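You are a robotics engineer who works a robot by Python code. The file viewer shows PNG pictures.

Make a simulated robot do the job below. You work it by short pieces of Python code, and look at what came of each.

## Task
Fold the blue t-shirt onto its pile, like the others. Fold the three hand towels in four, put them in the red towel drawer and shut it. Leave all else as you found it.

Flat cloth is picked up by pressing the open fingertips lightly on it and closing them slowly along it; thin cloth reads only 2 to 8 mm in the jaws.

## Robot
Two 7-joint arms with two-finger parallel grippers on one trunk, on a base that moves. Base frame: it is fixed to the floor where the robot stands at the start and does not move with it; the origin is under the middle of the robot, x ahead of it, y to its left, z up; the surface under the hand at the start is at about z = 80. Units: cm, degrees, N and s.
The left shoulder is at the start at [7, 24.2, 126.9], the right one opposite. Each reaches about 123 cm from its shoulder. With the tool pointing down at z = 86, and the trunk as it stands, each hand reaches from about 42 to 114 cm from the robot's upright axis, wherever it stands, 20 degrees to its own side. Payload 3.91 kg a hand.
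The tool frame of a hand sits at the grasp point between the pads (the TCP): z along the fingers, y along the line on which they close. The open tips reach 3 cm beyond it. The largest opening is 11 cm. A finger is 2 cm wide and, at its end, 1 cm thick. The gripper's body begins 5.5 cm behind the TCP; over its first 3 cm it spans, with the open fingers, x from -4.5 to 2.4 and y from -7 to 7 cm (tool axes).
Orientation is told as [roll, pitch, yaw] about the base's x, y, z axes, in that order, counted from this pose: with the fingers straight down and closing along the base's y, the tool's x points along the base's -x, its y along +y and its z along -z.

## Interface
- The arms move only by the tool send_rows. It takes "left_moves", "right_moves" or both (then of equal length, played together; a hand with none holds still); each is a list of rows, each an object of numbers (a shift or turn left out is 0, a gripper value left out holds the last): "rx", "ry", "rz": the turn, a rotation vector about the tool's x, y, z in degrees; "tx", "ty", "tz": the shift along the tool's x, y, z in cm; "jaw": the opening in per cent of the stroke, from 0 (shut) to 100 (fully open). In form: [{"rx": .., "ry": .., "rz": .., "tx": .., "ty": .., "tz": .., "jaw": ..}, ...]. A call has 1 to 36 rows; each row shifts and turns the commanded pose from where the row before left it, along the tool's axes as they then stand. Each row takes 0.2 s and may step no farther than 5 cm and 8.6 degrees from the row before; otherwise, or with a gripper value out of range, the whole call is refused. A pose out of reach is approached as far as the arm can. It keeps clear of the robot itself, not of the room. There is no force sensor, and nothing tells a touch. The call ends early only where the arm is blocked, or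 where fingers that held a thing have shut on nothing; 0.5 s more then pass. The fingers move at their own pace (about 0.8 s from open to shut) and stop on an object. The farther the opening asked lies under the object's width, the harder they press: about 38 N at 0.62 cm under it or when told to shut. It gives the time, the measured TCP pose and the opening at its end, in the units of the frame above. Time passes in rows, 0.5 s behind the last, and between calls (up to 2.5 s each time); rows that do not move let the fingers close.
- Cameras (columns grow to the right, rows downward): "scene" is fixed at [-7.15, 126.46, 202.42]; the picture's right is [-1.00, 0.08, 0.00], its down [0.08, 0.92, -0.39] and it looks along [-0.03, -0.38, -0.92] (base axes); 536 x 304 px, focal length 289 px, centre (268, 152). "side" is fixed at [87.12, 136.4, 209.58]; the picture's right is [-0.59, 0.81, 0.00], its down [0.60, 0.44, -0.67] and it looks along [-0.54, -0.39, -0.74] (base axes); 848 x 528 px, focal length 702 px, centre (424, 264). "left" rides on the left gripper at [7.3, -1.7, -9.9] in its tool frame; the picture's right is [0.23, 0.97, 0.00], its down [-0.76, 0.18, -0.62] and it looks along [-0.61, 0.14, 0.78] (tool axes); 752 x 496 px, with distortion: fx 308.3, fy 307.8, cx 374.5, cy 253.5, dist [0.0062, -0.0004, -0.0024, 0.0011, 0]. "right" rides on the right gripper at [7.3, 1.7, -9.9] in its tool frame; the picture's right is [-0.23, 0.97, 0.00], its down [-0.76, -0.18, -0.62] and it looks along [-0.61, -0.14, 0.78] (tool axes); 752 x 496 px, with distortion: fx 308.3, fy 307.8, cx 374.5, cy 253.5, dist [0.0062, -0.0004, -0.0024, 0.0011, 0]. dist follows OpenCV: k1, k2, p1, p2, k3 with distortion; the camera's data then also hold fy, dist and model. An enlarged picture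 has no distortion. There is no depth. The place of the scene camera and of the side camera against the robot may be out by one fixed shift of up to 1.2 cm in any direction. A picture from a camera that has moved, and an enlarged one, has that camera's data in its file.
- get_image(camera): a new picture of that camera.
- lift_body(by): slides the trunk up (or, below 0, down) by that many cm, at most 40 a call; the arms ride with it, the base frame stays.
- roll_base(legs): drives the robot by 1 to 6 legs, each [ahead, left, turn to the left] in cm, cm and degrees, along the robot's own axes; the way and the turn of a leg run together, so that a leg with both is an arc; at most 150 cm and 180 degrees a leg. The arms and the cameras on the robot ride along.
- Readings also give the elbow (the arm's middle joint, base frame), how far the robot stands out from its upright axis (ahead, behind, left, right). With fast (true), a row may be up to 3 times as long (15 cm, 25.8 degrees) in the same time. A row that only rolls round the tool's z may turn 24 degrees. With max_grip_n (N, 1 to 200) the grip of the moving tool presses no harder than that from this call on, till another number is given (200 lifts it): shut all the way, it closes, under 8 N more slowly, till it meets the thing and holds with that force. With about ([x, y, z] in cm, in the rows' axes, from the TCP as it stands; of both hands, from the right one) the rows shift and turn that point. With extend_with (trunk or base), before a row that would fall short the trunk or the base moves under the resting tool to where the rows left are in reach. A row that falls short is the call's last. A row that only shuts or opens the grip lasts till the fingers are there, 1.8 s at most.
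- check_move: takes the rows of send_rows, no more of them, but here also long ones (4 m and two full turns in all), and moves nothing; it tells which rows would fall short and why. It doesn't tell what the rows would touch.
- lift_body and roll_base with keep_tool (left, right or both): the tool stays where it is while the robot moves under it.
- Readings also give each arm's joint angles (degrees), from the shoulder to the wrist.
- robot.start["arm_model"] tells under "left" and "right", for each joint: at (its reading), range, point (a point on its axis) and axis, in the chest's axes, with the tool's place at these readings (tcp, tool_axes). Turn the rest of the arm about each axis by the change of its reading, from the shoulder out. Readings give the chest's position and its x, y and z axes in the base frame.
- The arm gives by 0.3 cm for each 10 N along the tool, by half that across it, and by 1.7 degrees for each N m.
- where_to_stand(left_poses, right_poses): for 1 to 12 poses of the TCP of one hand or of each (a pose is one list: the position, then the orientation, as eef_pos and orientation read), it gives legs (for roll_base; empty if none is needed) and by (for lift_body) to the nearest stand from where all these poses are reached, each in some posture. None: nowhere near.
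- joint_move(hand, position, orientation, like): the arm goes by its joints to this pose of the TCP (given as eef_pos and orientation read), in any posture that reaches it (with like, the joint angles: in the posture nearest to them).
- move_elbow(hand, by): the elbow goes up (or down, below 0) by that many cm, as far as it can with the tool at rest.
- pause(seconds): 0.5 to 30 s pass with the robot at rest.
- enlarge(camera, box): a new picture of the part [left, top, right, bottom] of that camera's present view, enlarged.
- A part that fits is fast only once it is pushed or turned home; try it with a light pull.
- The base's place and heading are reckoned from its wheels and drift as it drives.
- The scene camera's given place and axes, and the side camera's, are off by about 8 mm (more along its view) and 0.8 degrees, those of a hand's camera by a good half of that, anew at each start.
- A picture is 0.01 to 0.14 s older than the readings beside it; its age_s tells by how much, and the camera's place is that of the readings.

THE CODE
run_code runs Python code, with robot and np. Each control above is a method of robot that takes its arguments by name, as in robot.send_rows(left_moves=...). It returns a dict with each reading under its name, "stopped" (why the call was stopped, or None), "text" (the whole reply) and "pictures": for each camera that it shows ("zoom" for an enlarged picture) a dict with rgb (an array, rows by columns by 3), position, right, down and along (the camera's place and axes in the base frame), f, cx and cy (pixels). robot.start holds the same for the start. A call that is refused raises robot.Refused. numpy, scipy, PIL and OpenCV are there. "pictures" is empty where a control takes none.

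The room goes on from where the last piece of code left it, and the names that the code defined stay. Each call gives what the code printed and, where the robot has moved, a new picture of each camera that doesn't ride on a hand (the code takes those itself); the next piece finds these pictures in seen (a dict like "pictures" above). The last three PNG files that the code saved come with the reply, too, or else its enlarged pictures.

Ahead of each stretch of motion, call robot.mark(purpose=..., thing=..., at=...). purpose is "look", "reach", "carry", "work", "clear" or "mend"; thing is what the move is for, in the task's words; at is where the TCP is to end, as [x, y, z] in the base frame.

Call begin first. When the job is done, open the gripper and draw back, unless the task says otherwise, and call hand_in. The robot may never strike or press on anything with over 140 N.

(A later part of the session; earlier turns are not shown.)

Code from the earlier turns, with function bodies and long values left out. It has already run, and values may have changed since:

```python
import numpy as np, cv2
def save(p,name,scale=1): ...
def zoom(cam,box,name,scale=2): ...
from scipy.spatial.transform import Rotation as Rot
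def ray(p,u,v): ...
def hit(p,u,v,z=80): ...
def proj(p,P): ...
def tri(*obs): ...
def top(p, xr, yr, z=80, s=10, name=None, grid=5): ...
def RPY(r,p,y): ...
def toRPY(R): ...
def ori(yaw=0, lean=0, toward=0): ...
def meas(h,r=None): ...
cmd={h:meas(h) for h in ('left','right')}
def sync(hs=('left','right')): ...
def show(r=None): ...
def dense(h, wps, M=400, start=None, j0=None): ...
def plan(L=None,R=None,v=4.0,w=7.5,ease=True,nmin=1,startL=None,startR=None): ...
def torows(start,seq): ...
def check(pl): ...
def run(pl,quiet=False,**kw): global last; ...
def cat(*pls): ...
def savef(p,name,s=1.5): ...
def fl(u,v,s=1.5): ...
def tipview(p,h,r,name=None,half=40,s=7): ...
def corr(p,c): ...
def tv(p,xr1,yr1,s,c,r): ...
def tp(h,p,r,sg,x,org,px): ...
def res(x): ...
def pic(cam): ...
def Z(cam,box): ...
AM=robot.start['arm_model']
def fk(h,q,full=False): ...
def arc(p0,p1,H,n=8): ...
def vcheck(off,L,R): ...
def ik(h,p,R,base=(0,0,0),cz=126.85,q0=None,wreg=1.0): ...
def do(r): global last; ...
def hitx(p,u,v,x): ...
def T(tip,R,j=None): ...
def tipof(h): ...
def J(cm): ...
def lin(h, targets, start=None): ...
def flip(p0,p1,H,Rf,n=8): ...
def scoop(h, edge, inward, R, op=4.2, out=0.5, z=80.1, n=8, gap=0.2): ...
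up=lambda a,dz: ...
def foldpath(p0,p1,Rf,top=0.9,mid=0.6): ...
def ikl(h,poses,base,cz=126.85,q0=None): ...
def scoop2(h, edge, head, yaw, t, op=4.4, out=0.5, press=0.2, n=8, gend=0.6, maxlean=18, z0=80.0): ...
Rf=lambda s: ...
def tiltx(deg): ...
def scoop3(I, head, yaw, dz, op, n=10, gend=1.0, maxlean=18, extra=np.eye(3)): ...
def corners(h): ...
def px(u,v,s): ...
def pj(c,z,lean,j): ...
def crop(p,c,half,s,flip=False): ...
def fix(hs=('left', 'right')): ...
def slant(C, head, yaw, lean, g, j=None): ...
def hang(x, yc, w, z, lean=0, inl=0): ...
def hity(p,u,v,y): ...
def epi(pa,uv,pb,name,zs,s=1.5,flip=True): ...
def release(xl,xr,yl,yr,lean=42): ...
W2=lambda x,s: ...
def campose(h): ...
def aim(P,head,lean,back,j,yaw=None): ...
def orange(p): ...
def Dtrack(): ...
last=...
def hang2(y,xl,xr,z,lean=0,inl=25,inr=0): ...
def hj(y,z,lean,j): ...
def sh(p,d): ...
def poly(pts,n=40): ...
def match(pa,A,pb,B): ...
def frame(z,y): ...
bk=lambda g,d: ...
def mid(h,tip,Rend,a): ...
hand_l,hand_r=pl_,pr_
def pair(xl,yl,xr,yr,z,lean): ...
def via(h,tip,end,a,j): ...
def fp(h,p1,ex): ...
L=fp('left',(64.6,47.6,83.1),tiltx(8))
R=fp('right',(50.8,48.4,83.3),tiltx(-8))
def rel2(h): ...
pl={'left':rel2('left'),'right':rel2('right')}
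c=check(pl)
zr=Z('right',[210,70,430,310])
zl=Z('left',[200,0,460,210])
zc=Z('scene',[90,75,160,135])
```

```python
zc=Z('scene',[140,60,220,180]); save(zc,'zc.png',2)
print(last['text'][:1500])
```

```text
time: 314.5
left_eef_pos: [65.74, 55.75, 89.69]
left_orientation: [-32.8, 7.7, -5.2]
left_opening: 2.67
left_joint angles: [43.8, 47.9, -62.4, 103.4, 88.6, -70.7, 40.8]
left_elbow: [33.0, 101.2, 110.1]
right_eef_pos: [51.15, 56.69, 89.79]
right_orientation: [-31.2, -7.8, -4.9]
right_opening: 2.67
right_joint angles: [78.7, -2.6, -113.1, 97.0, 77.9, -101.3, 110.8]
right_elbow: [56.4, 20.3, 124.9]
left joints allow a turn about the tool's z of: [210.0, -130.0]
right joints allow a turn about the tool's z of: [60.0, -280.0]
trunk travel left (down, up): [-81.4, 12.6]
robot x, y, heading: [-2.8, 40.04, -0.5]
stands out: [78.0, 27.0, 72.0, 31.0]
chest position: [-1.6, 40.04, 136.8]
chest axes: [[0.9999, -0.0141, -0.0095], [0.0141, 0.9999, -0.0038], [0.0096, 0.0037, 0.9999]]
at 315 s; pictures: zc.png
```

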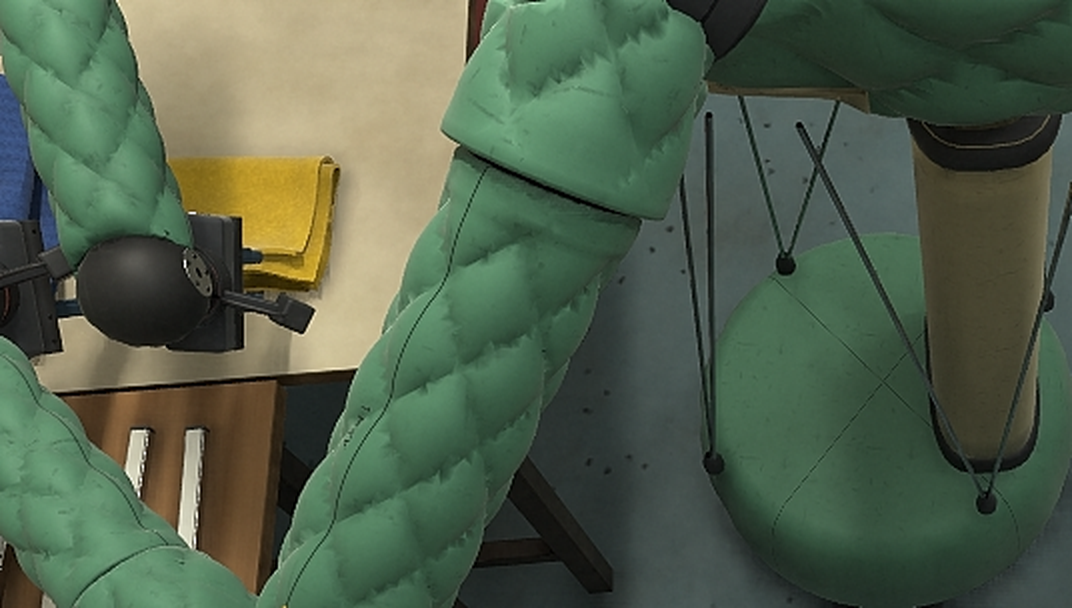

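```python
def hgrip(alpha,beta,sgn):
    a=np.radians(alpha); R0=frame((np.cos(a),0,-np.sin(a)),sgn*np.array([np.sin(a),0,np.cos(a)]))
    for s in (1,-1):
        R=R0@Rot.from_euler('y',s*beta,degrees=True).as_matrix()
        if R[1,2]*np.sign(beta)>=0: return R
q0=np.array(last['left_joint angles'],float)
print(AM['left']['range'])
base=(-8,-20,0)
for sgn in (1,-1):
  for al,be in ((35,0),(35,25),(45,20)):
    R=hgrip(al,be,sgn); print(sgn,al,be,'toolx',np.round(R[:,0],2))
    ikl('left',[T((34,30.8,71.3),R),T((18,30.8,71.3),R),T((2,30.8,71.3),R)],base,136.8,q0)
print('picks')
ikl('left',[T((58,40,80.5),ori(0,15,90)),T((20,36,85),ori(0,20,90)),T((20,22,68),ori(0,35,90)),T((67,2,80.5),ori(90,15,180)),T((67,2,80.5),ori(-90,15,180)),T((69,-24,80.5),ori(0,15,-90))],base,136.8,q0)
```

```text
[[-66.0, 170.0], [-23.0, 147.0], [-147.0, 147.0], [2.0, 144.0], [-164.0, 164.0], [-115.0, 115.0], [-172.0, 172.0]]
1 35 0 toolx [0. 1. 0.]
left [32. 31. 73.] [ -3.  80. -68. 117. -53. -47.  37.] err 0.0 0.0 [  1.  57. 124.]
left [16. 31. 73.] [-11.  83. -78. 120. -68. -61.  47.] err 0.0 0.0 [ -1.  58. 126.]
left [-0. 31. 73.] [-20.  81. -87. 117. -79. -75.  52.] err 0.0 0.0 [ -4.  57. 125.]
1 35 25 toolx [-0.35  0.91  0.24]
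left [32. 30. 73.] [-11.  70. -56. 119. -36. -73.  16.] err 0.0 0.0 [ -2.  54. 115.]
left [16. 30. 73.] [-19.  74. -67. 123. -49. -82.  29.] err 0.0 0.0 [ -5.  56. 119.]
left [-0. 30. 73.] [-28.  73. -75. 121. -61. -92.  38.] err 0.0 0.0 [ -8.  55. 119.]
1 45 20 toolx [-0.24  0.94  0.24]
left [32. 30. 73.] [ -4.  75. -62. 122. -25. -66.  11.] err 0.0 0.0 [  1.  56. 119.]
left [16. 30. 73.] [-12.  79. -73. 126. -40. -74.  25.] err 0.0 0.0 [ -2.  57. 123.]
left [ 0. 30. 73.] [-21.  78. -82. 124. -54. -83.  36.] err 0.0 0.0 [ -5.  57. 123.]
-1 35 0 toolx [ 0. -1.  0.]
left [32. 31. 73.] [ -2.  80. -69. 117. 127.  48.  37.] err 0.0 0.0 [  1.  57. 124.]
left [16. 31. 73.] [-12.  83. -78. 120. 112.  61.  47.] err 0.0 0.0 [ -2.  58. 126.]
left [-0. 31. 73.] [-20.  81. -87. 117. 101.  75.  52.] err 0.0 0.0 [ -4.  57. 125.]
-1 35 25 toolx [ 0.35 -0.91 -0.24]
left [32. 30. 73.] [-38.   3.  18. 119. -15. -30. 107.] err 0.0 0.0 [-30.   9.  91.]
left [16. 30. 73.] [-53.  -4.  24. 123.  -4. -16.  97.] err 0.0 0.0 [-41.   2. 101.]
left [-0. 30. 73.] [-64. -13.  30. 121.  96.  -7.  -1.] err 0.0 0.0 [-46.  -6. 110.]
-1 45 20 toolx [ 0.24 -0.94 -0.24]
left [32. 30. 73.] [-37.   7.  18. 122.  -1. -42.  95.] err 0.0 0.0 [-29.  13.  91.]
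left [16. 30. 73.] [-52.  -3.  25. 126.  12. -29.  80.] err 0.0 0.0 [-40.   4. 100.]
left [ 0. 30. 73.] [-63. -13.  33. 124.  52. -20.  39.] err 0.0 0.0 [-46.  -6. 109.]
picks
left [58. 39. 83.] [ 51.  70. -80.  98.  59. -74.  35.] err 0.0 0.0 [ 17.  54. 123.]
left [20. 35. 88.] [  1.  98. -60. 138.  33. -66.  68.] err 0.0 0.0 [  2.  58. 141.]
left [20. 20. 70.] [ 27.  64. -96. 125.  19. -97.  82.] err 0.0 0.0 [ 12.  51. 112.]
left [68.  2. 83.] [ 67.  39. -94.  87.  85. -81. 138.] err 0.0 0.0 [ 40.  36. 119.]
left [68.  2. 83.] [ 68.  39. -96.  87.  85. -80. -42.] err 0.0 0.0 [ 41.  36. 120.]
left [ 69. -23.  83.] [ 59.  25. -84.  87.  70. -68.  61.] err 0.0 0.0 [ 44.  24. 111.]
at 315 s; pictures: none, as the robot has not moved
```

```python
RH=hgrip(25,0,1)
fix()
Lend=T((29.5,90.8,90),RH,J(3.2))
Rend=T((47,12,97),ori(0),J(2.6))
L=[via('left',(63,60,94),Lend,0.2,J(2.6)),via('left',(47,80,96),Lend,0.65,J(3)),Lend]
R=[via('right',(51,49,94),Rend,0.3,J(2.6)),via('right',(49,30,97),Rend,0.8,J(2.6)),Rend]
pl=plan(L=L,R=R,v=4.5)
c=check(pl)
if 'every row' in c['text']:
    robot.mark(purpose='reach',thing='red towel drawer',at=[24.5,30.8,91.0])
    run(pl)
    do(robot.roll_base(legs=[[-4.7,-60,0.5]]))
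    pl_=pic('left'); savef(pl_,'l.png')
    zc=Z('scene',[90,0,230,160]); save(zc,'zc.png',2)
```

```text
18 rows; left hand would fall short: row 13, 14, 15, 16, 17, 18 (row 13: joint 4 at its end (1 is at the shoulder); short by 3.0 cm and 6.0 degrees; another posture of the arm reaches the last pose; with extend_with the robot looks for a place from which the rows are in reach)
at 315 s; pictures: scene, side
```

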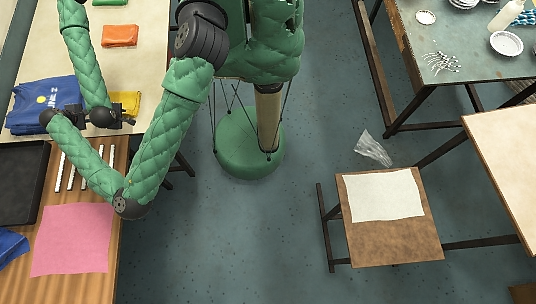

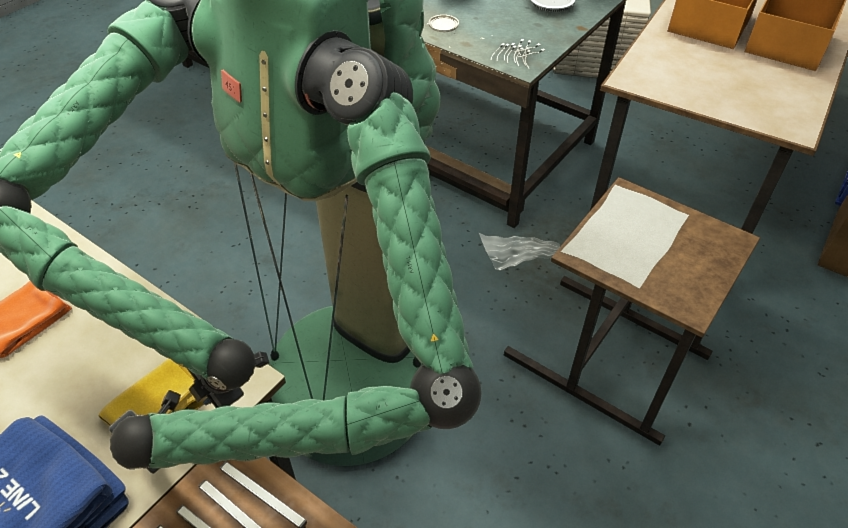

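```python
Lend=T((30.5,90.8,81.5),RH,J(3.2))
L=[via('left',(63,60,93),Lend,0.15,J(2.6)),via('left',(44,83,91),Lend,0.6,J(3)),Lend]
pl=plan(L=L,R=R,v=4.5)
print([np.round(w[0]+3*w[1][:,2]).tolist() for w in pl['left']])
c=check(pl)
if 'every row' in c['text']:
    robot.mark(purpose='reach',thing='red towel drawer',at=[23.0,30.8,82.8])
    run(pl)
    do(robot.roll_base(legs=[[-4.7,-60,0.5]]))
    pl_=pic('left'); savef(pl_,'l.png')
    zc=Z('scene',[90,0,230,160]); save(zc,'zc.png',2)
```

```text
[[65.0, 55.0, 89.0], [64.0, 58.0, 92.0], [63.0, 60.0, 93.0], [61.0, 63.0, 93.0], [59.0, 66.0, 93.0], [57.0, 69.0, 92.0], [54.0, 73.0, 92.0], [51.0, 76.0, 92.0], [48.0, 79.0, 92.0], [46.0, 82.0, 91.0], [43.0, 84.0, 91.0], [41.0, 85.0, 90.0], [39.0, 87.0, 89.0], [37.0, 88.0, 88.0], [35.0, 89.0, 86.0], [33.0, 90.0, 84.0], [31.0, 91.0, 82.0], [30.0, 91.0, 82.0]]
18 rows; every row is in reach
left [27.74, 90.84, 82.85] [65.0, 0.0, -90.0] open 3.27 err [-0.04  0.04  0.08] q [13.4, 89.7, -96.9, 126.5, -69.3, -65.9, 48.8] elbow [5.7, 117.7, 133.0]
right [46.93, 11.93, 100.01] [-0.1, 0.0, -0.1] open 2.67 err [-0.07 -0.07  0.01] q [85.8, 65.0, -110.6, 135.6, 70.5, -74.5, 73.0] elbow [28.9, -32.7, 133.8]
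t 319.2 base [-2.8, 40.04, -0.5] chest [-2.29, 39.68, 136.93] stopped: None
left [21.75, 30.76, 82.78] [65.0, 0.0, -89.7] open 3.27 err [0. 0. 0.] q [13.4, 89.7, -96.9, 126.4, -69.3, -65.9, 48.8] elbow [-0.5, 57.4, 133.0]
right [41.38, -48.05, 100.08] [-0.2, 0.0, 0.2] open 2.67 err [0. 0. 0.] q [85.8, 65.1, -110.6, 135.6, 70.5, -74.5, 72.9] elbow [23.5, -92.9, 133.8]
t 323.1 base [-8.46, -21.25, -0.9] chest [-8.0, -20.51, 136.93] stopped: None
at 323 s; pictures: scene, side, l.png, zc.png
```

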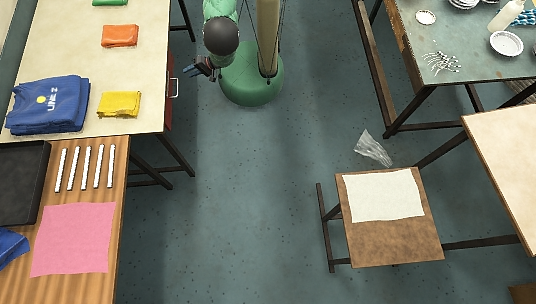

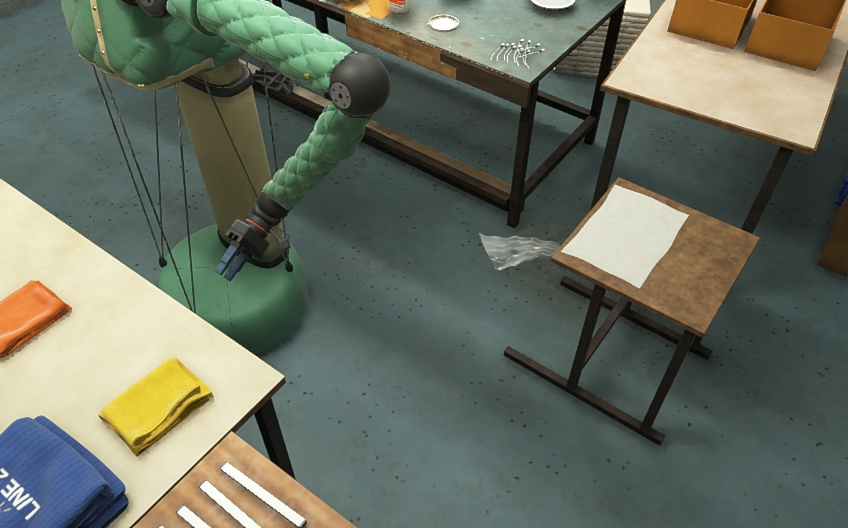

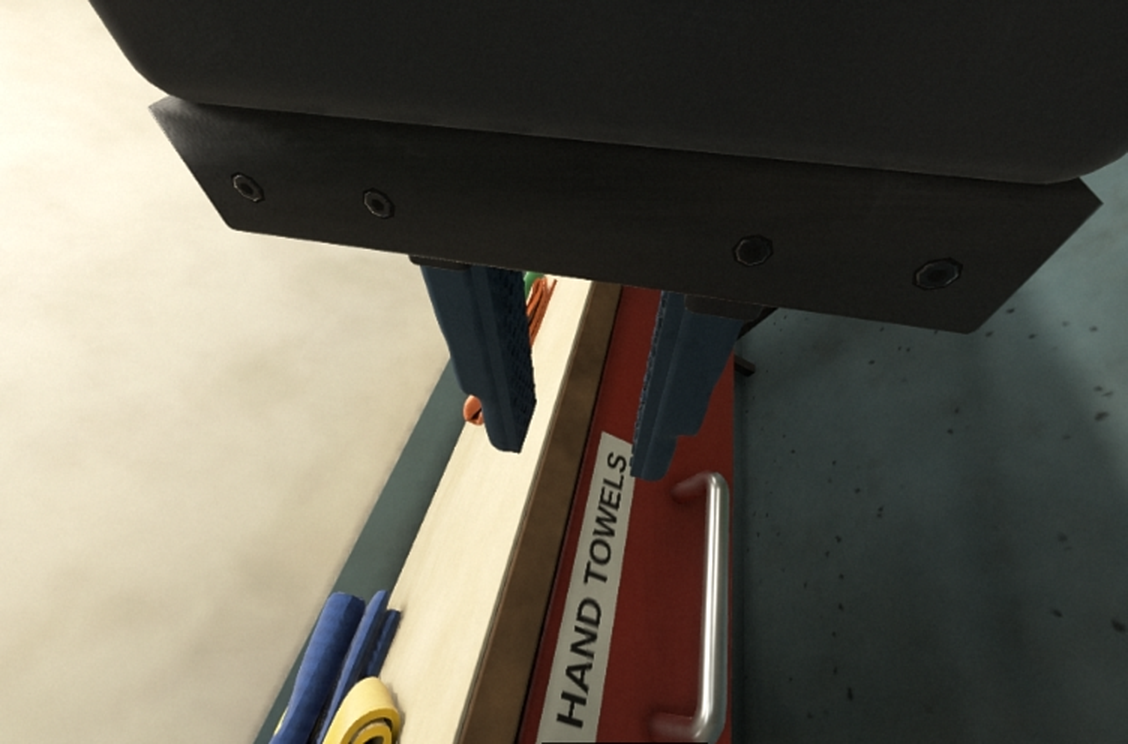

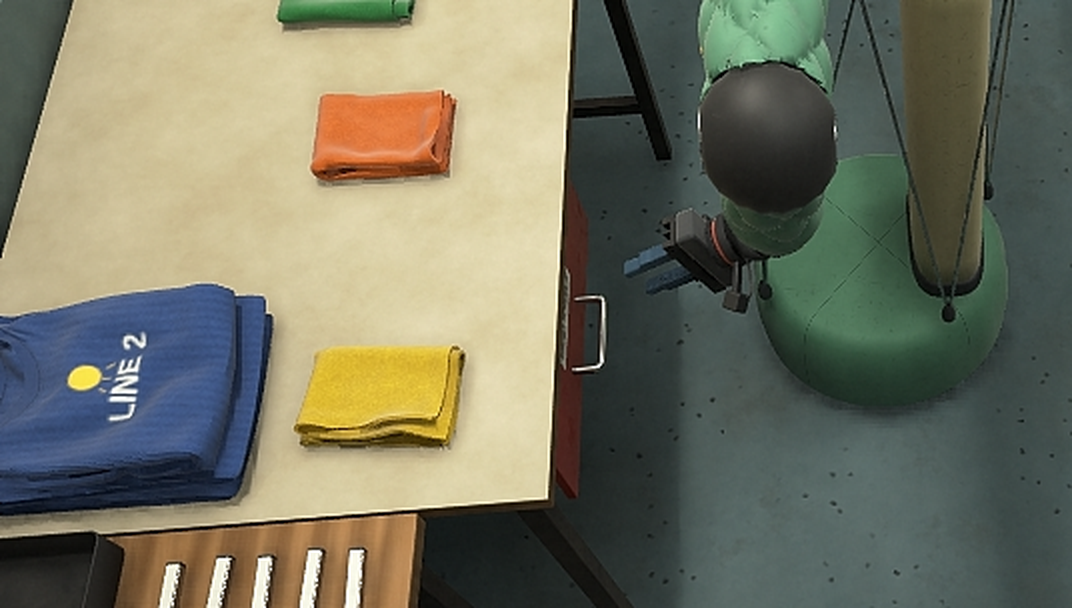

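```python
zl=Z('left',[230,0,450,230]); savef(zl,'zl.png',1.5)
for uv in [(716,478),(711,738)]:
    print(uv,hit(pl_,*fl(*uv),71.96))
print('leg feet',hit(pl_,*fl(680,491),71.96),hit(pl_,*fl(660,724),71.96))
print('table top edge',hit(pl_,*fl(590,283),80.05),hit(pl_,*fl(468,740),80.05))
for x in (36,36.5,37,37.5):
    print(x,'top',np.round(hitx(pl_,*fl(622,287),x),1),np.round(hitx(pl_,*fl(527,740),x),1),'bottom',np.round(hitx(pl_,*fl(733,360),x),1),np.round(hitx(pl_,*fl(731,740),x),1))
for uv in [(577,497),(587,228),(570,183),(558,480)]:
    print(uv,np.round(hitx(zc,*px(*uv,2),37.3),1))
print('handle by scene',hit(zc,*px(604,298,2),72),hit(zc,*px(601,368,2),72))
```

```text
(716, 478) [30.17 26.21 71.96]
(711, 738) [30.03 36.63 71.96]
leg feet [33.3  25.96 71.96] [33.41 36.5  71.96]
table top edge [34.64 12.38 80.05] [32.78 38.66 80.05]
36 top [36.   9.5 77.1] [36.  38.3 76.7] bottom [36.  11.3 66.2] [36.  36.1 66.2]
36.5 top [36.5  8.9 76.9] [36.5 38.3 76.5] bottom [36.5 10.7 65.8] [36.5 36.  65.8]
37 top [37.   8.3 76.7] [37.  38.3 76.3] bottom [37.  10.2 65.4] [37.  36.  65.4]
37.5 top [37.5  7.7 76.5] [37.5 38.3 76.1] bottom [37.5  9.6 65. ] [37.5 36.  65. ]
(577, 497) [37.3 54.2 64.6]
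(587, 228) [37.3  7.7 65. ]
(570, 183) [37.3  6.5 73.6]
(558, 480) [37.3 55.7 72.7]
handle by scene [32.22 26.42 72.  ] [32.32 38.19 72.  ]
at 323 s; pictures: zl.png
```

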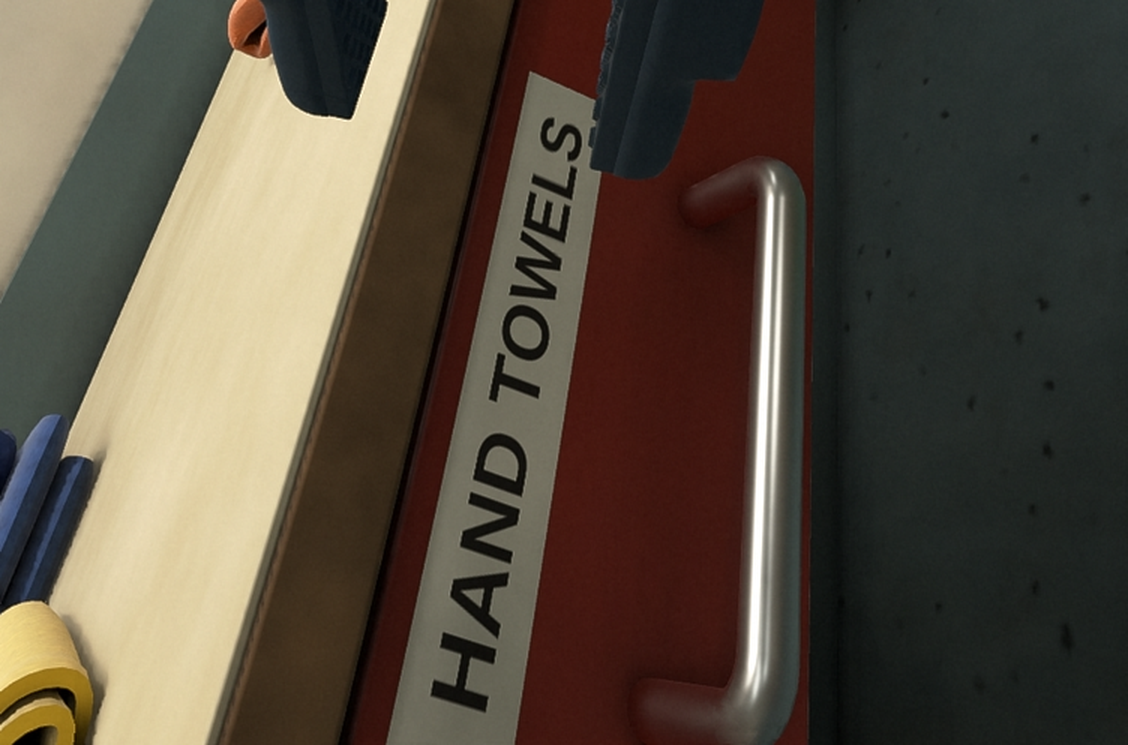

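```python
pA=pl_; zA=zl
print(tri((pA,*fl(711,738)),(hand_l,*fl(702,630))),tri((pA,*fl(716,478)),(hand_l,*fl(703,537))))
pre=T((27.0,31.0,72.9),RH,J(3.2))
pl=plan(L=[T((25,30.9,77),RH,J(3.2)),pre],v=3.5)
robot.mark(purpose='reach',thing='red towel drawer',at=[float(v) for v in pre[0]])
run(pl)
pB=pic('left'); savef(pB,'l.png')
```

```text
(array([32.5 , 36.16, 70.2 ]), [0.34, 0.34]) (array([32.64, 24.28, 70.21]), [0.35, 0.35])
left [24.3, 30.94, 74.26] [65.0, 0.0, -89.7] open 3.27 err [ 0.02 -0.06  0.09] q [13.0, 81.1, -95.3, 116.0, -68.7, -64.7, 50.6] elbow [1.39, 56.3, 125.2]
right [41.36, -48.14, 100.05] [-0.1, 0.0, 0.2] open 2.67 err [-0.02 -0.09 -0.03] q [85.8, 65.1, -110.6, 135.7, 70.5, -74.5, 72.9] elbow [23.5, -92.9, 133.8]
t 324.5 base [-8.46, -21.22, -0.9] chest [-7.99, -20.64, 136.93] stopped: None
at 325 s; pictures: scene, side, l.png
```

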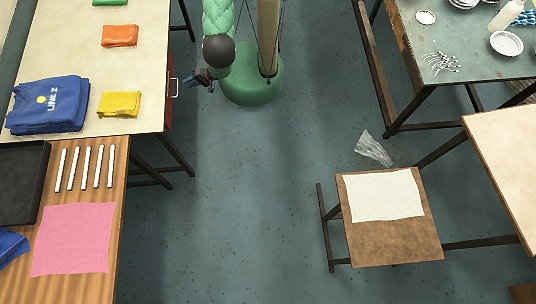

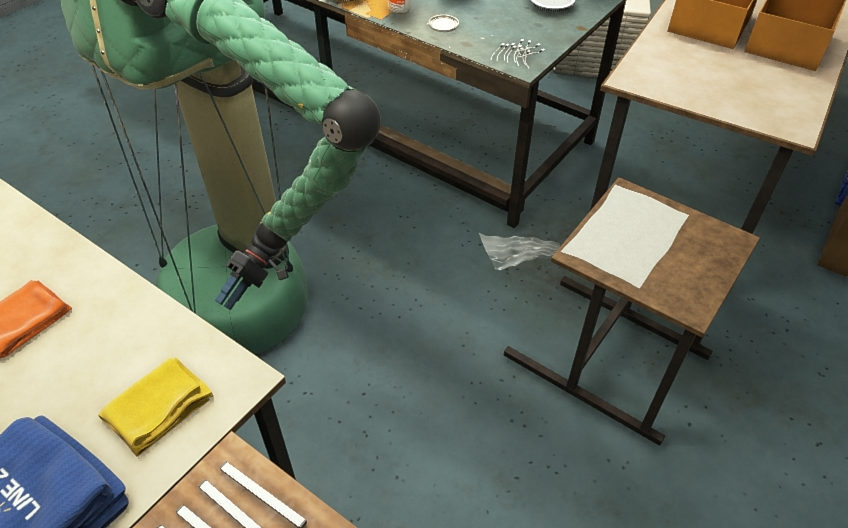

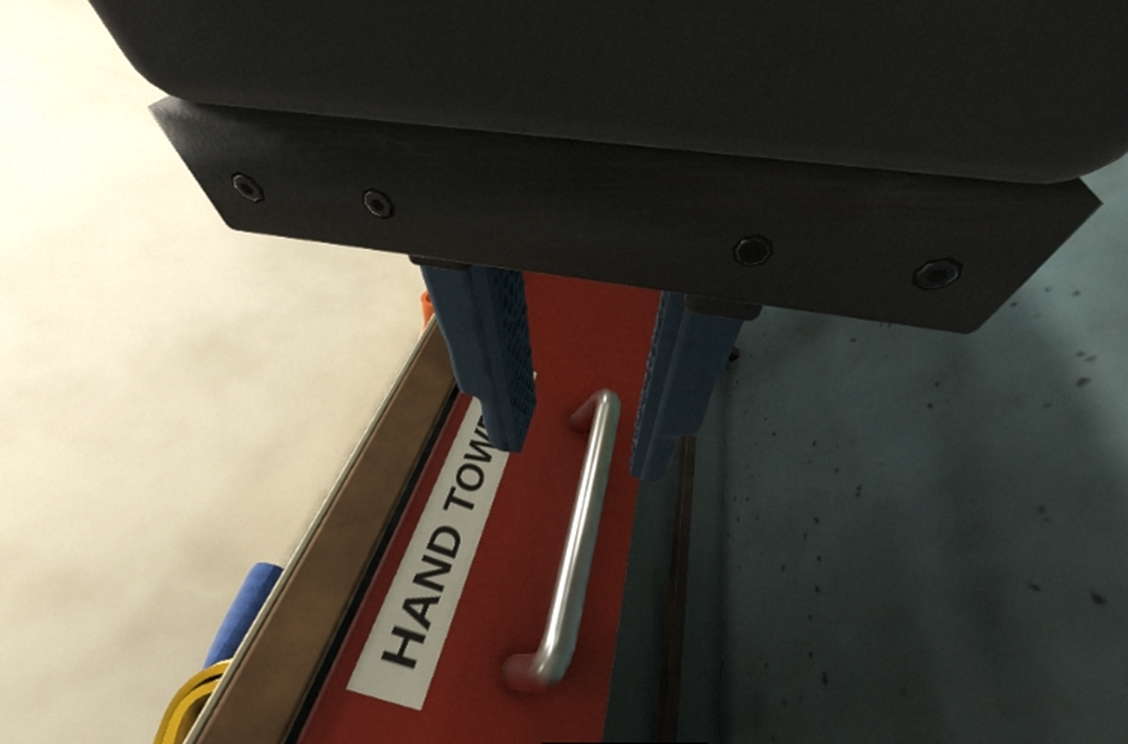

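```python
Ha=tri((pA,*fl(711,738)),(pB,*fl(549,677))); Hb=tri((pA,*fl(717,479)),(pB,*fl(609,396)))
print(Ha,Hb)
print('feet',tri((pA,*fl(663,726)),(pB,*fl(515,671))),tri((pA,*fl(681,491)),(pB,*fl(579,421))))
print('label corner', tri((pA,*fl(602,432)),(pB,*fl(510,362))))
xf=36.0
print('top',hitx(pB,*fl(300,740),xf),hitx(pB,*fl(458,395),xf),'bottom',hitx(pB,*fl(603,740),xf),hitx(pB,*fl(638,490),xf))
print('table edge',hitx(pB,*fl(190,740),xf),hitx(pB,*fl(435,320),xf))
```

```text
(array([32.24, 36.55, 70.26]), [0.05, 0.05]) (array([32.45, 24.76, 70.14]), [0.01, 0.01])
feet (array([35.57, 36.46, 70.4 ]), [0.04, 0.04]) (array([36.01, 24.48, 70.16]), [0.05, 0.05])
label corner (array([39.9 , 20.22, 74.6 ]), [0.13, 0.13])
top [36.   39.98 76.81] [36.   26.06 76.82] bottom [36.   37.76 65.98] [36.   27.05 65.98]
table edge [36.   40.58 79.81] [36.   22.34 79.63]
at 325 s; pictures: none, as the robot has not moved
```

```python
RH2=Rot.from_euler('z',0.7,degrees=True).as_matrix()@RH
Hc=np.array([32.35,30.65,70.2])
gH=T(Hc+1.6*RH2[:,2],RH2,J(3.2))
pl=plan(L=[bk(gH,3.5),gH],v=2.5)
pl['left']+=lin('left',[((gH[0],RH2,0),4)],start=gH)
robot.mark(purpose='reach',thing='red towel drawer',at=[float(v) for v in gH[0]])
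run(pl)
dout=np.array([np.cos(np.radians(180.7)),np.sin(np.radians(180.7)),0])
if 0.7<last['left_opening']<1.5:
    e=(gH[0]+dout*21,RH2,0)
    robot.mark(purpose='work',thing='red towel drawer',at=[float(v) for v in e[0]])
    run(plan(L=[e],v=2.2))
pB=pic('left'); savef(pB,'l.png')
zs=Z('side',[120,230,400,430]); save(zs,'zs.png',1.3)
zc=Z('scene',[130,40,240,150]); save(zc,'zc.png',2)
```

```text
left [31.04, 30.63, 70.81] [64.8, 0.2, -89.2] open 1.17 err [-0.04 -0.    0.02] q [15.7, 76.6, -91.7, 110.5, -64.3, -59.6, 49.0] elbow [3.3, 55.1, 121.4]
right [41.39, -48.13, 100.05] [-0.1, 0.0, 0.2] open 2.67 err [ 0.01 -0.08 -0.03] q [85.8, 65.1, -110.6, 135.7, 70.5, -74.5, 72.9] elbow [23.5, -92.9, 133.8]
t 327.4 base [-8.46, -21.22, -0.9] chest [-7.95, -20.61, 136.93] stopped: None
left [10.22, 30.73, 70.76] [65.0, 0.4, -89.0] open 1.17 err [ 0.14  0.35 -0.03] q [4.7, 77.4, -102.3, 112.3, -76.4, -78.0, 54.3] elbow [-0.5, 55.4, 121.7]
right [41.38, -48.1, 100.06] [-0.1, 0.0, 0.2] open 2.67 err [ 0.   -0.05 -0.02] q [85.8, 65.2, -110.6, 135.6, 70.5, -74.4, 72.8] elbow [23.4, -92.9, 133.8]
t 330.0 base [-8.46, -21.21, -0.9] chest [-8.04, -20.47, 136.97] stopped: None
at 330 s; pictures: scene, side, l.png, zs.png, zc.png
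```

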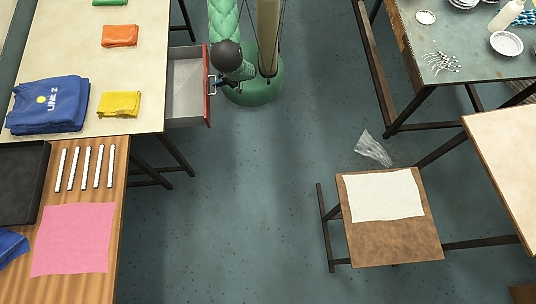

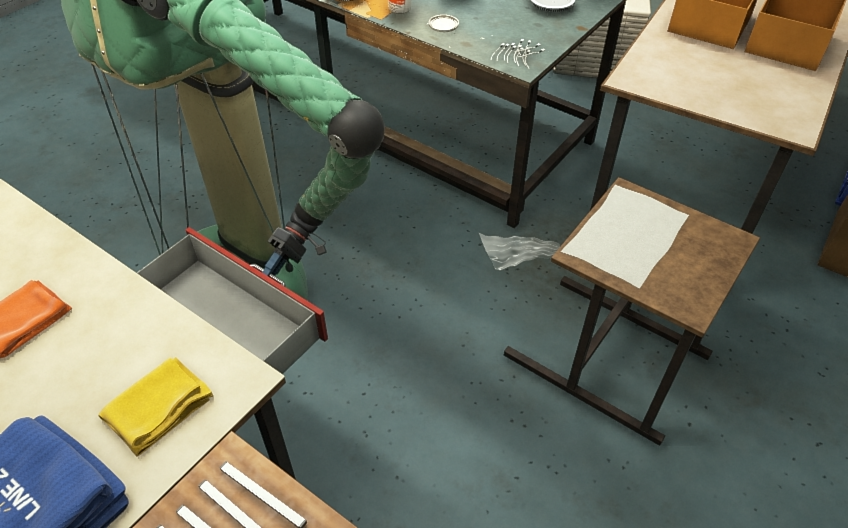

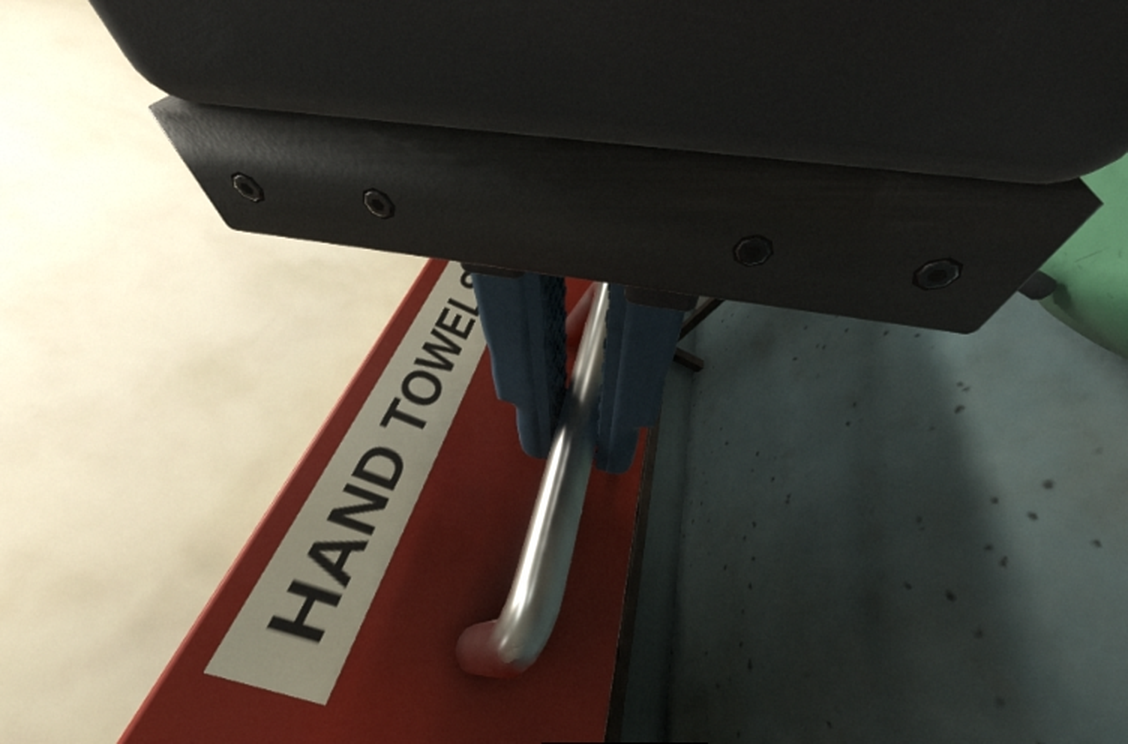

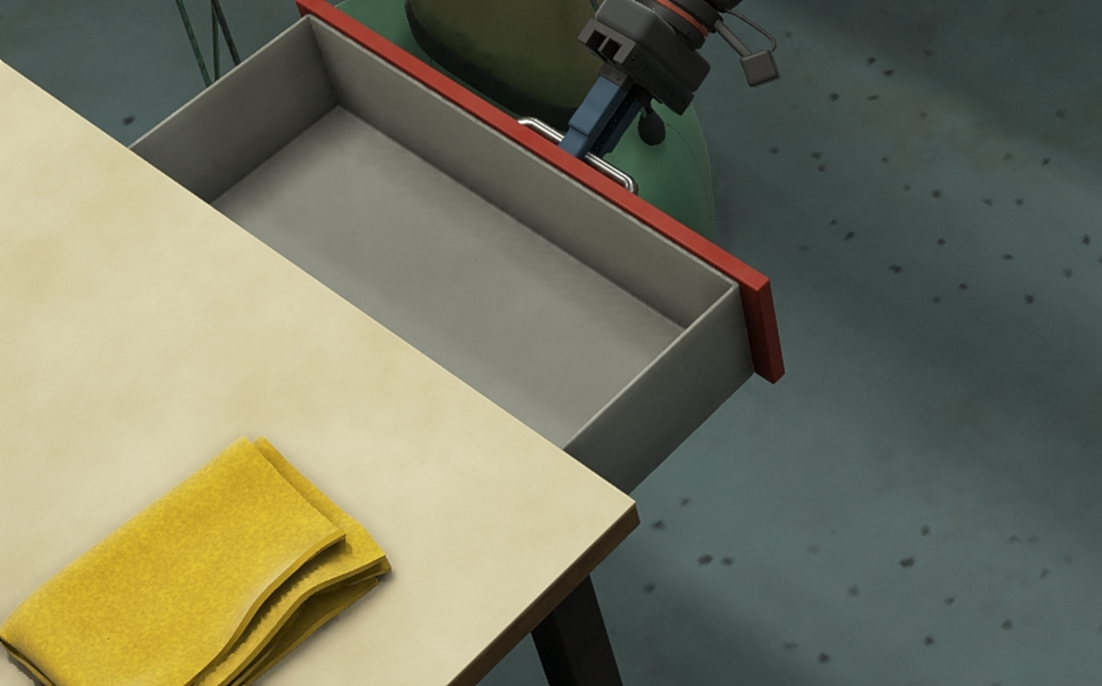

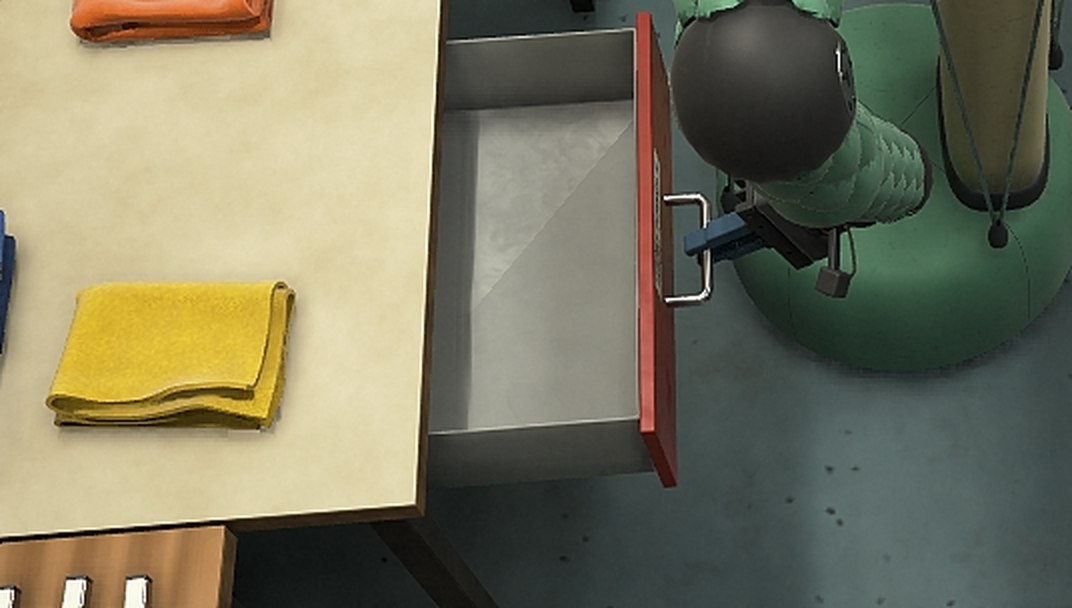

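```python
S=lambda u,v:(zs,*px(u,v,1.3)); C=lambda u,v:(zc,*px(u,v,2))
print('rim front right',tri(S(310,16),C(635,30)))
print('rim front left',tri(S(735,286),C(639,417)))
print('floor front right',tri(S(339,105),C(633,100)))
print('panel top left front',tri(S(769,278),C(654,431)),'panel top right front',tri(S(312,-2),C(650,13)))
print('panel bottom left front',tri(S(784,374),C(677,486)))
print('box bottom left',tri(S(755,372),C(652,470)))
print('table corner',tri(S(635,502),C(416,506)))
print('handle',tri(S(524,119),C(709,197)))
print('yellow top corner',tri(S(344,536),C(253,388)),'2nd',tri(S(385,556),C(254,398)),'spine near',tri(S(247,438),C(281,283)))
```

```text
rim front right (array([17.74,  8.44, 75.88]), [0.07, 0.07])
rim front left (array([17.68, 52.82, 75.73]), [0.01, 0.01])
floor front right (array([19.37, 11.22, 68.92]), [0.06, 0.06])
panel top left front (array([16.19, 54.82, 76.59]), [0.05, 0.05]) panel top right front (array([16.19,  6.62, 75.79]), [0.31, 0.31])
panel bottom left front (array([16.15, 54.64, 65.17]), [0.02, 0.02])
box bottom left (array([18.17, 53.79, 67.04]), [0.1, 0.1])
table corner (array([36.15, 61.82, 79.19]), [0.09, 0.09])
handle (array([11.77, 24.08, 68.98]), [0.01, 0.01])
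yellow top corner (array([49.67, 50.76, 82.04]), [0.02, 0.02]) 2nd (array([49.11, 52.99, 82.33]), [0.9, 0.9]) spine near (array([48.29, 39.85, 81.55]), [0.07, 0.07])
at 330 s; pictures: none, as the robot has not moved
```

```python
print(hitx(*S(339,105),17.74),hity(*C(633,100),8.44))
p=cmd['left'][0].copy()
e=(np.array([p[0]-13.0,30.8,p[2]]),RH2,0)
robot.mark(purpose='work',thing='red towel drawer',at=[float(v) for v in e[0]])
try:
    run(plan(L=[e],v=1.1))
except RuntimeError as ex: print(ex)
pB=pic('left'); savef(pB,'l.png')
zs=Z('side',[120,180,430,420]); save(zs,'zs.png',1.3)
zc=Z('scene',[140,30,260,150]); save(zc,'zc.png',2)
```

```text
[17.74  8.24 65.48] [20.    8.44 65.79]
left [0.08, 30.7, 71.07] [67.3, 0.3, -89.1] open 1.17 err [ 3.   -0.1   0.28] q [-3.6, 75.0, -104.2, 109.1, -82.9, -88.4, 56.6] elbow [-3.0, 54.7, 119.7]
right [41.26, -48.13, 100.1] [-0.1, -0.1, 0.2] open 2.67 err [-0.12 -0.08  0.02] q [85.8, 65.0, -110.6, 135.5, 70.5, -74.5, 72.9] elbow [23.6, -92.9, 133.8]
t 333.1 base [-8.47, -21.22, -0.9] chest [-8.24, -20.67, 136.96] stopped: stopped in row 13 (left hand): the arm was blocked; the commanded pose is now the measured one
time: 333.1
left_eef_pos: [0.08, 30.7, 71.07]
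left_orientation: [67.3, 0.3, -89.1]
left_opening: 1.17
left_joint angles: [-3.6, 75.0, -104.2, 109.1, -82.9, -88.4, 56.6]
left_elbow: [-3.0, 54.7, 119.7]
right_eef_pos: [41.26, -48.13, 100.1]
right_orientation: [-0.1, -0.1, 0.2]
right_opening: 2.67
right_joint angles: [85.8, 65.0, -110.6, 135.5, 70.5, -74.5, 72.9]
right_elbow: [23.6, -92.9, 133.8]
left joints allow a turn about the tool's z of: [230.0, -110.0]
trunk travel left (down, up): [-81.6, 12.4]
robot x, y, heading: [-8.47, -21.22, -0.9]
stands out: [56.0, 27.0, 84.0, 80.0]
chest position: [-8.24, -20.67, 136.96]
chest axes: [[1.0, -0.0088, -0.0029], [0.0088, 1.0, -0.0008], [0.003, 0.0008, 1.0]]
stopped in row 13 (left hand): the arm was blocked; the commanded pose is now the measured one
stopped
at 333 s; pictures: scene, side, l.png, zs.png, zc.png
```

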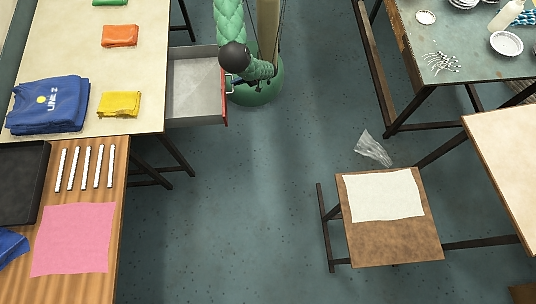

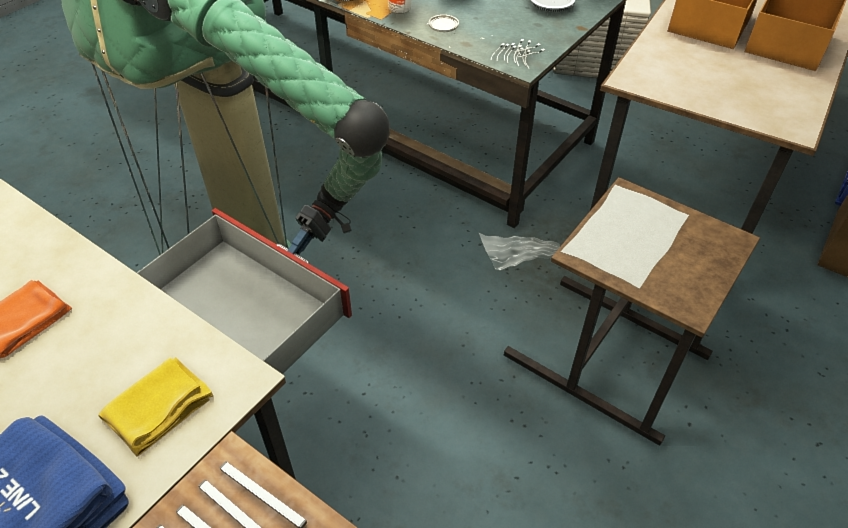

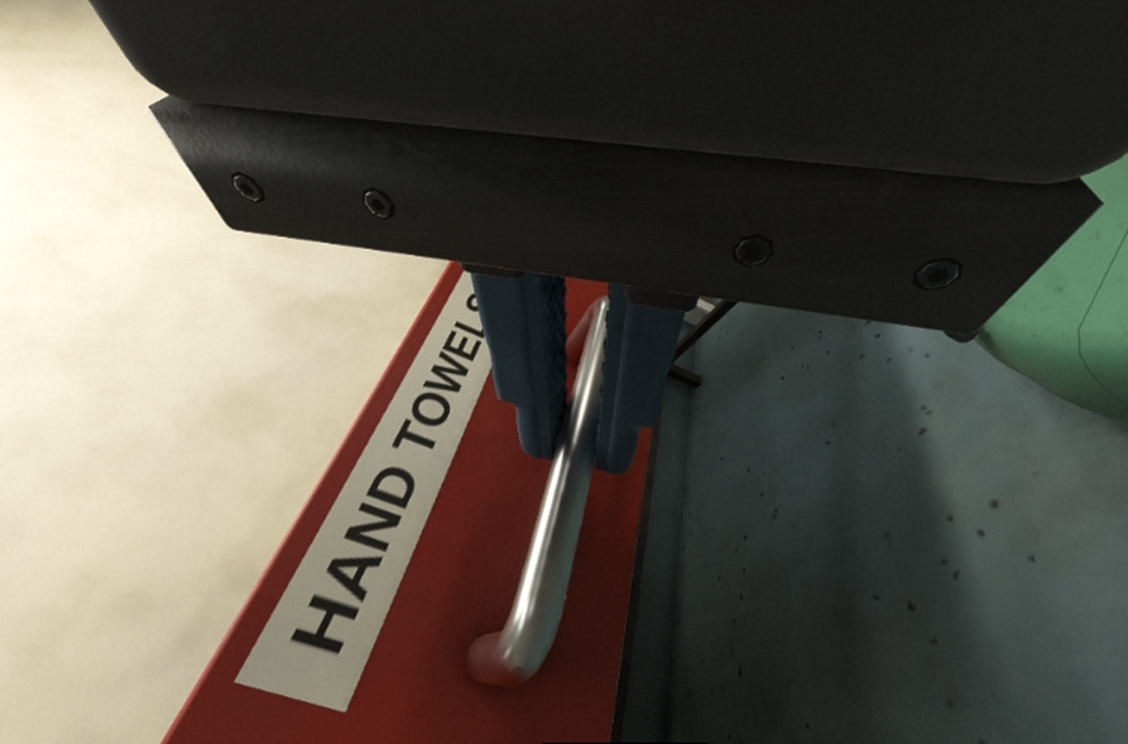

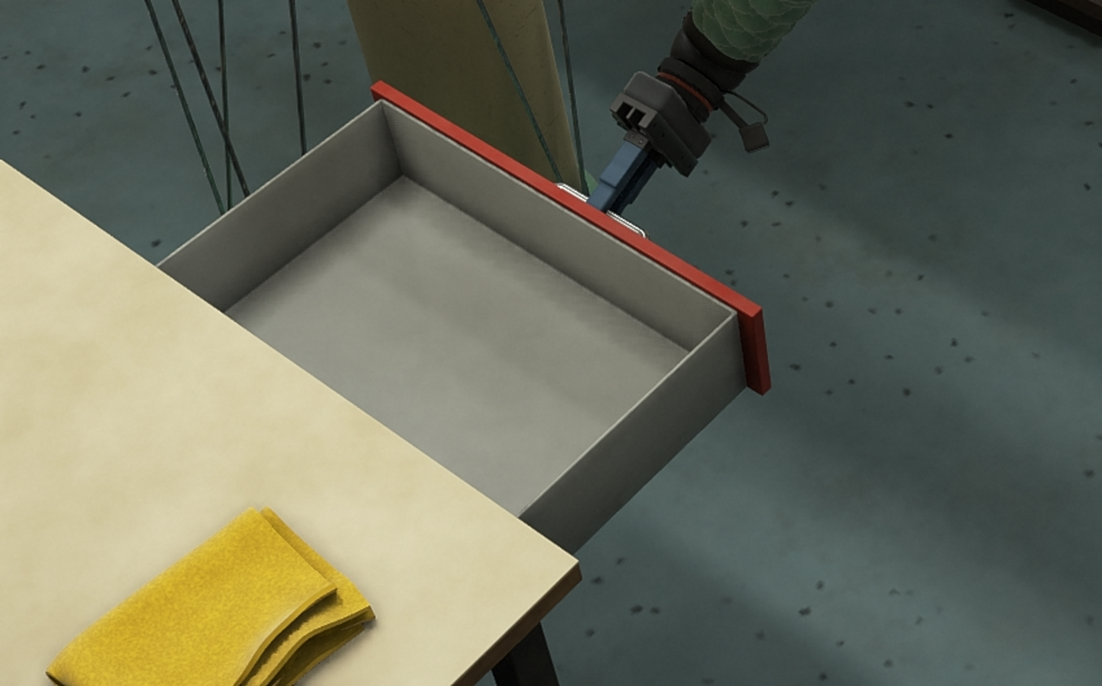

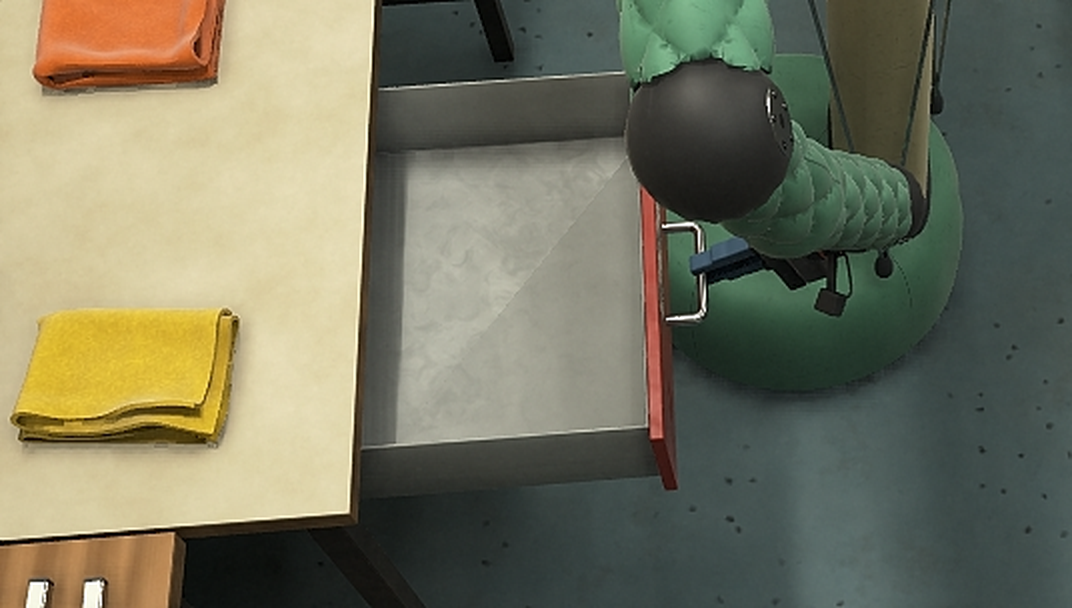

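```python
sync()
Hopen=tipof('left').copy(); print(Hopen)
p,R=cmd['left']
pl={'left':lin('left',[((p,R,J(3.0)),2),((p-R[:,2]*4.5,R,J(3.6)),2)])}
robot.mark(purpose='clear',thing='red towel drawer',at=[float(v) for v in pl['left'][-1][0]+[0,0,10]])
run(pl)
do(robot.lift_body(by=10))
def scoop4(I,head,yaw,op=6.2,n=12,gend=1.45,floor=79.95,maxlean=40):
    d=np.array([np.cos(np.radians(head)),np.sin(np.radians(head)),0]); I=np.array(I,float)
    def pose(g,j):
        th=min(np.degrees(np.arcsin(min(1,(I[2]-floor)/(g+0.8)))),maxlean); u=d*np.cos(np.radians(th))+np.array([0,0,np.sin(np.radians(th))])
        return T(I-u*g/2,ori(yaw,th,head),j)
    gs=[op+(gend-op)*(1-(1-k/n)**1.25) for k in range(1,n+1)]
    seq=[pose(g,J(g)) for g in gs]
    return pose(op,J(op)),seq+[pose(gend,0),pose(gend,0)]
sY,qY=scoop4((57.8,41.6,81.35),86,-4)
L=[via('left',(8,34,88),sY,0.15,J(4)),via('left',(32,37,93),sY,0.65,J(5)),via('left',(51,38,91),sY,0.95,J(6.2)),up(sY,7)]
pl=plan(L=L,v=4.5)
c=check(pl)
```

```text
[ 2.85 30.75 69.91]
left [-3.94, 30.73, 72.72] [67.0, 0.2, -89.2] open 3.57 err [ 0.13  0.1  -0.09] q [-6.8, 75.3, -105.4, 109.6, -85.1, -92.0, 56.7] elbow [-3.8, 54.8, 120.1]
right [41.43, -48.19, 100.04] [-0.1, 0.0, 0.1] open 2.67 err [ 0.17 -0.06 -0.06] q [85.8, 64.9, -110.6, 135.4, 70.6, -74.5, 72.8] elbow [23.6, -92.9, 133.8]
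t 334.7 base [-8.41, -21.22, -1.0] chest [-8.08, -20.64, 136.97] stopped: None
left [-3.98, 30.7, 82.68] [67.0, 0.2, -89.2] open 3.57 err [0. 0. 0.] q [-6.4, 75.2, -106.0, 109.6, -85.0, -92.2, 56.6] elbow [-3.7, 54.8, 129.9]
right [41.39, -48.14, 110.02] [-0.1, 0.0, 0.1] open 2.67 err [0. 0. 0.] q [85.9, 64.9, -110.8, 135.5, 70.6, -74.4, 72.9] elbow [23.6, -92.9, 143.8]
t 336.5 base [-8.41, -21.22, -1.0] chest [-8.06, -20.63, 146.91] stopped: None
17 rows; every row is in reach
at 337 s; pictures: scene, side
```

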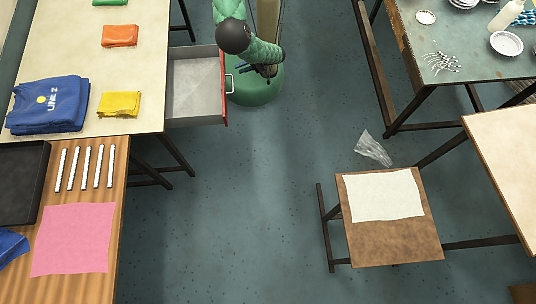

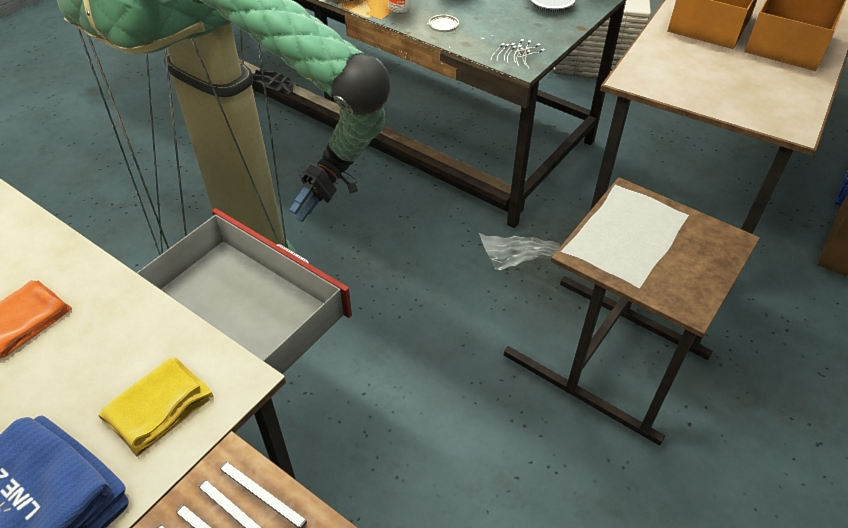

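```python
zs=Z('side',[120,180,430,420]); zc=Z('scene',[140,30,260,150]); save(zc,'zc.png',2)
robot.mark(purpose='reach',thing='yellow hand towel',at=[float(v) for v in sY[0]])
run(pl)
pl_=pic('left'); savef(pl_,'l.png'); top(pl_,(42,75),(25,60),81.2,18,'tl.png')
```

```text
left [57.55, 38.01, 90.81] [11.5, 0.0, -4.1] open 6.18 err [0.   0.04 0.14] q [36.4, 68.3, -63.1, 95.8, 57.6, -73.1, 27.2] elbow [14.2, 52.3, 129.5]
right [41.31, -48.16, 110.1] [-0.1, -0.1, 0.1] open 2.67 err [-0.08 -0.02  0.08] q [85.9, 65.2, -110.8, 136.1, 70.2, -74.5, 73.3] elbow [23.3, -93.0, 143.9]
t 340.5 base [-8.41, -21.22, -1.0] chest [-7.61, -20.64, 147.0] stopped: None
at 341 s; pictures: scene, side, zc.png, l.png, tl.png
```

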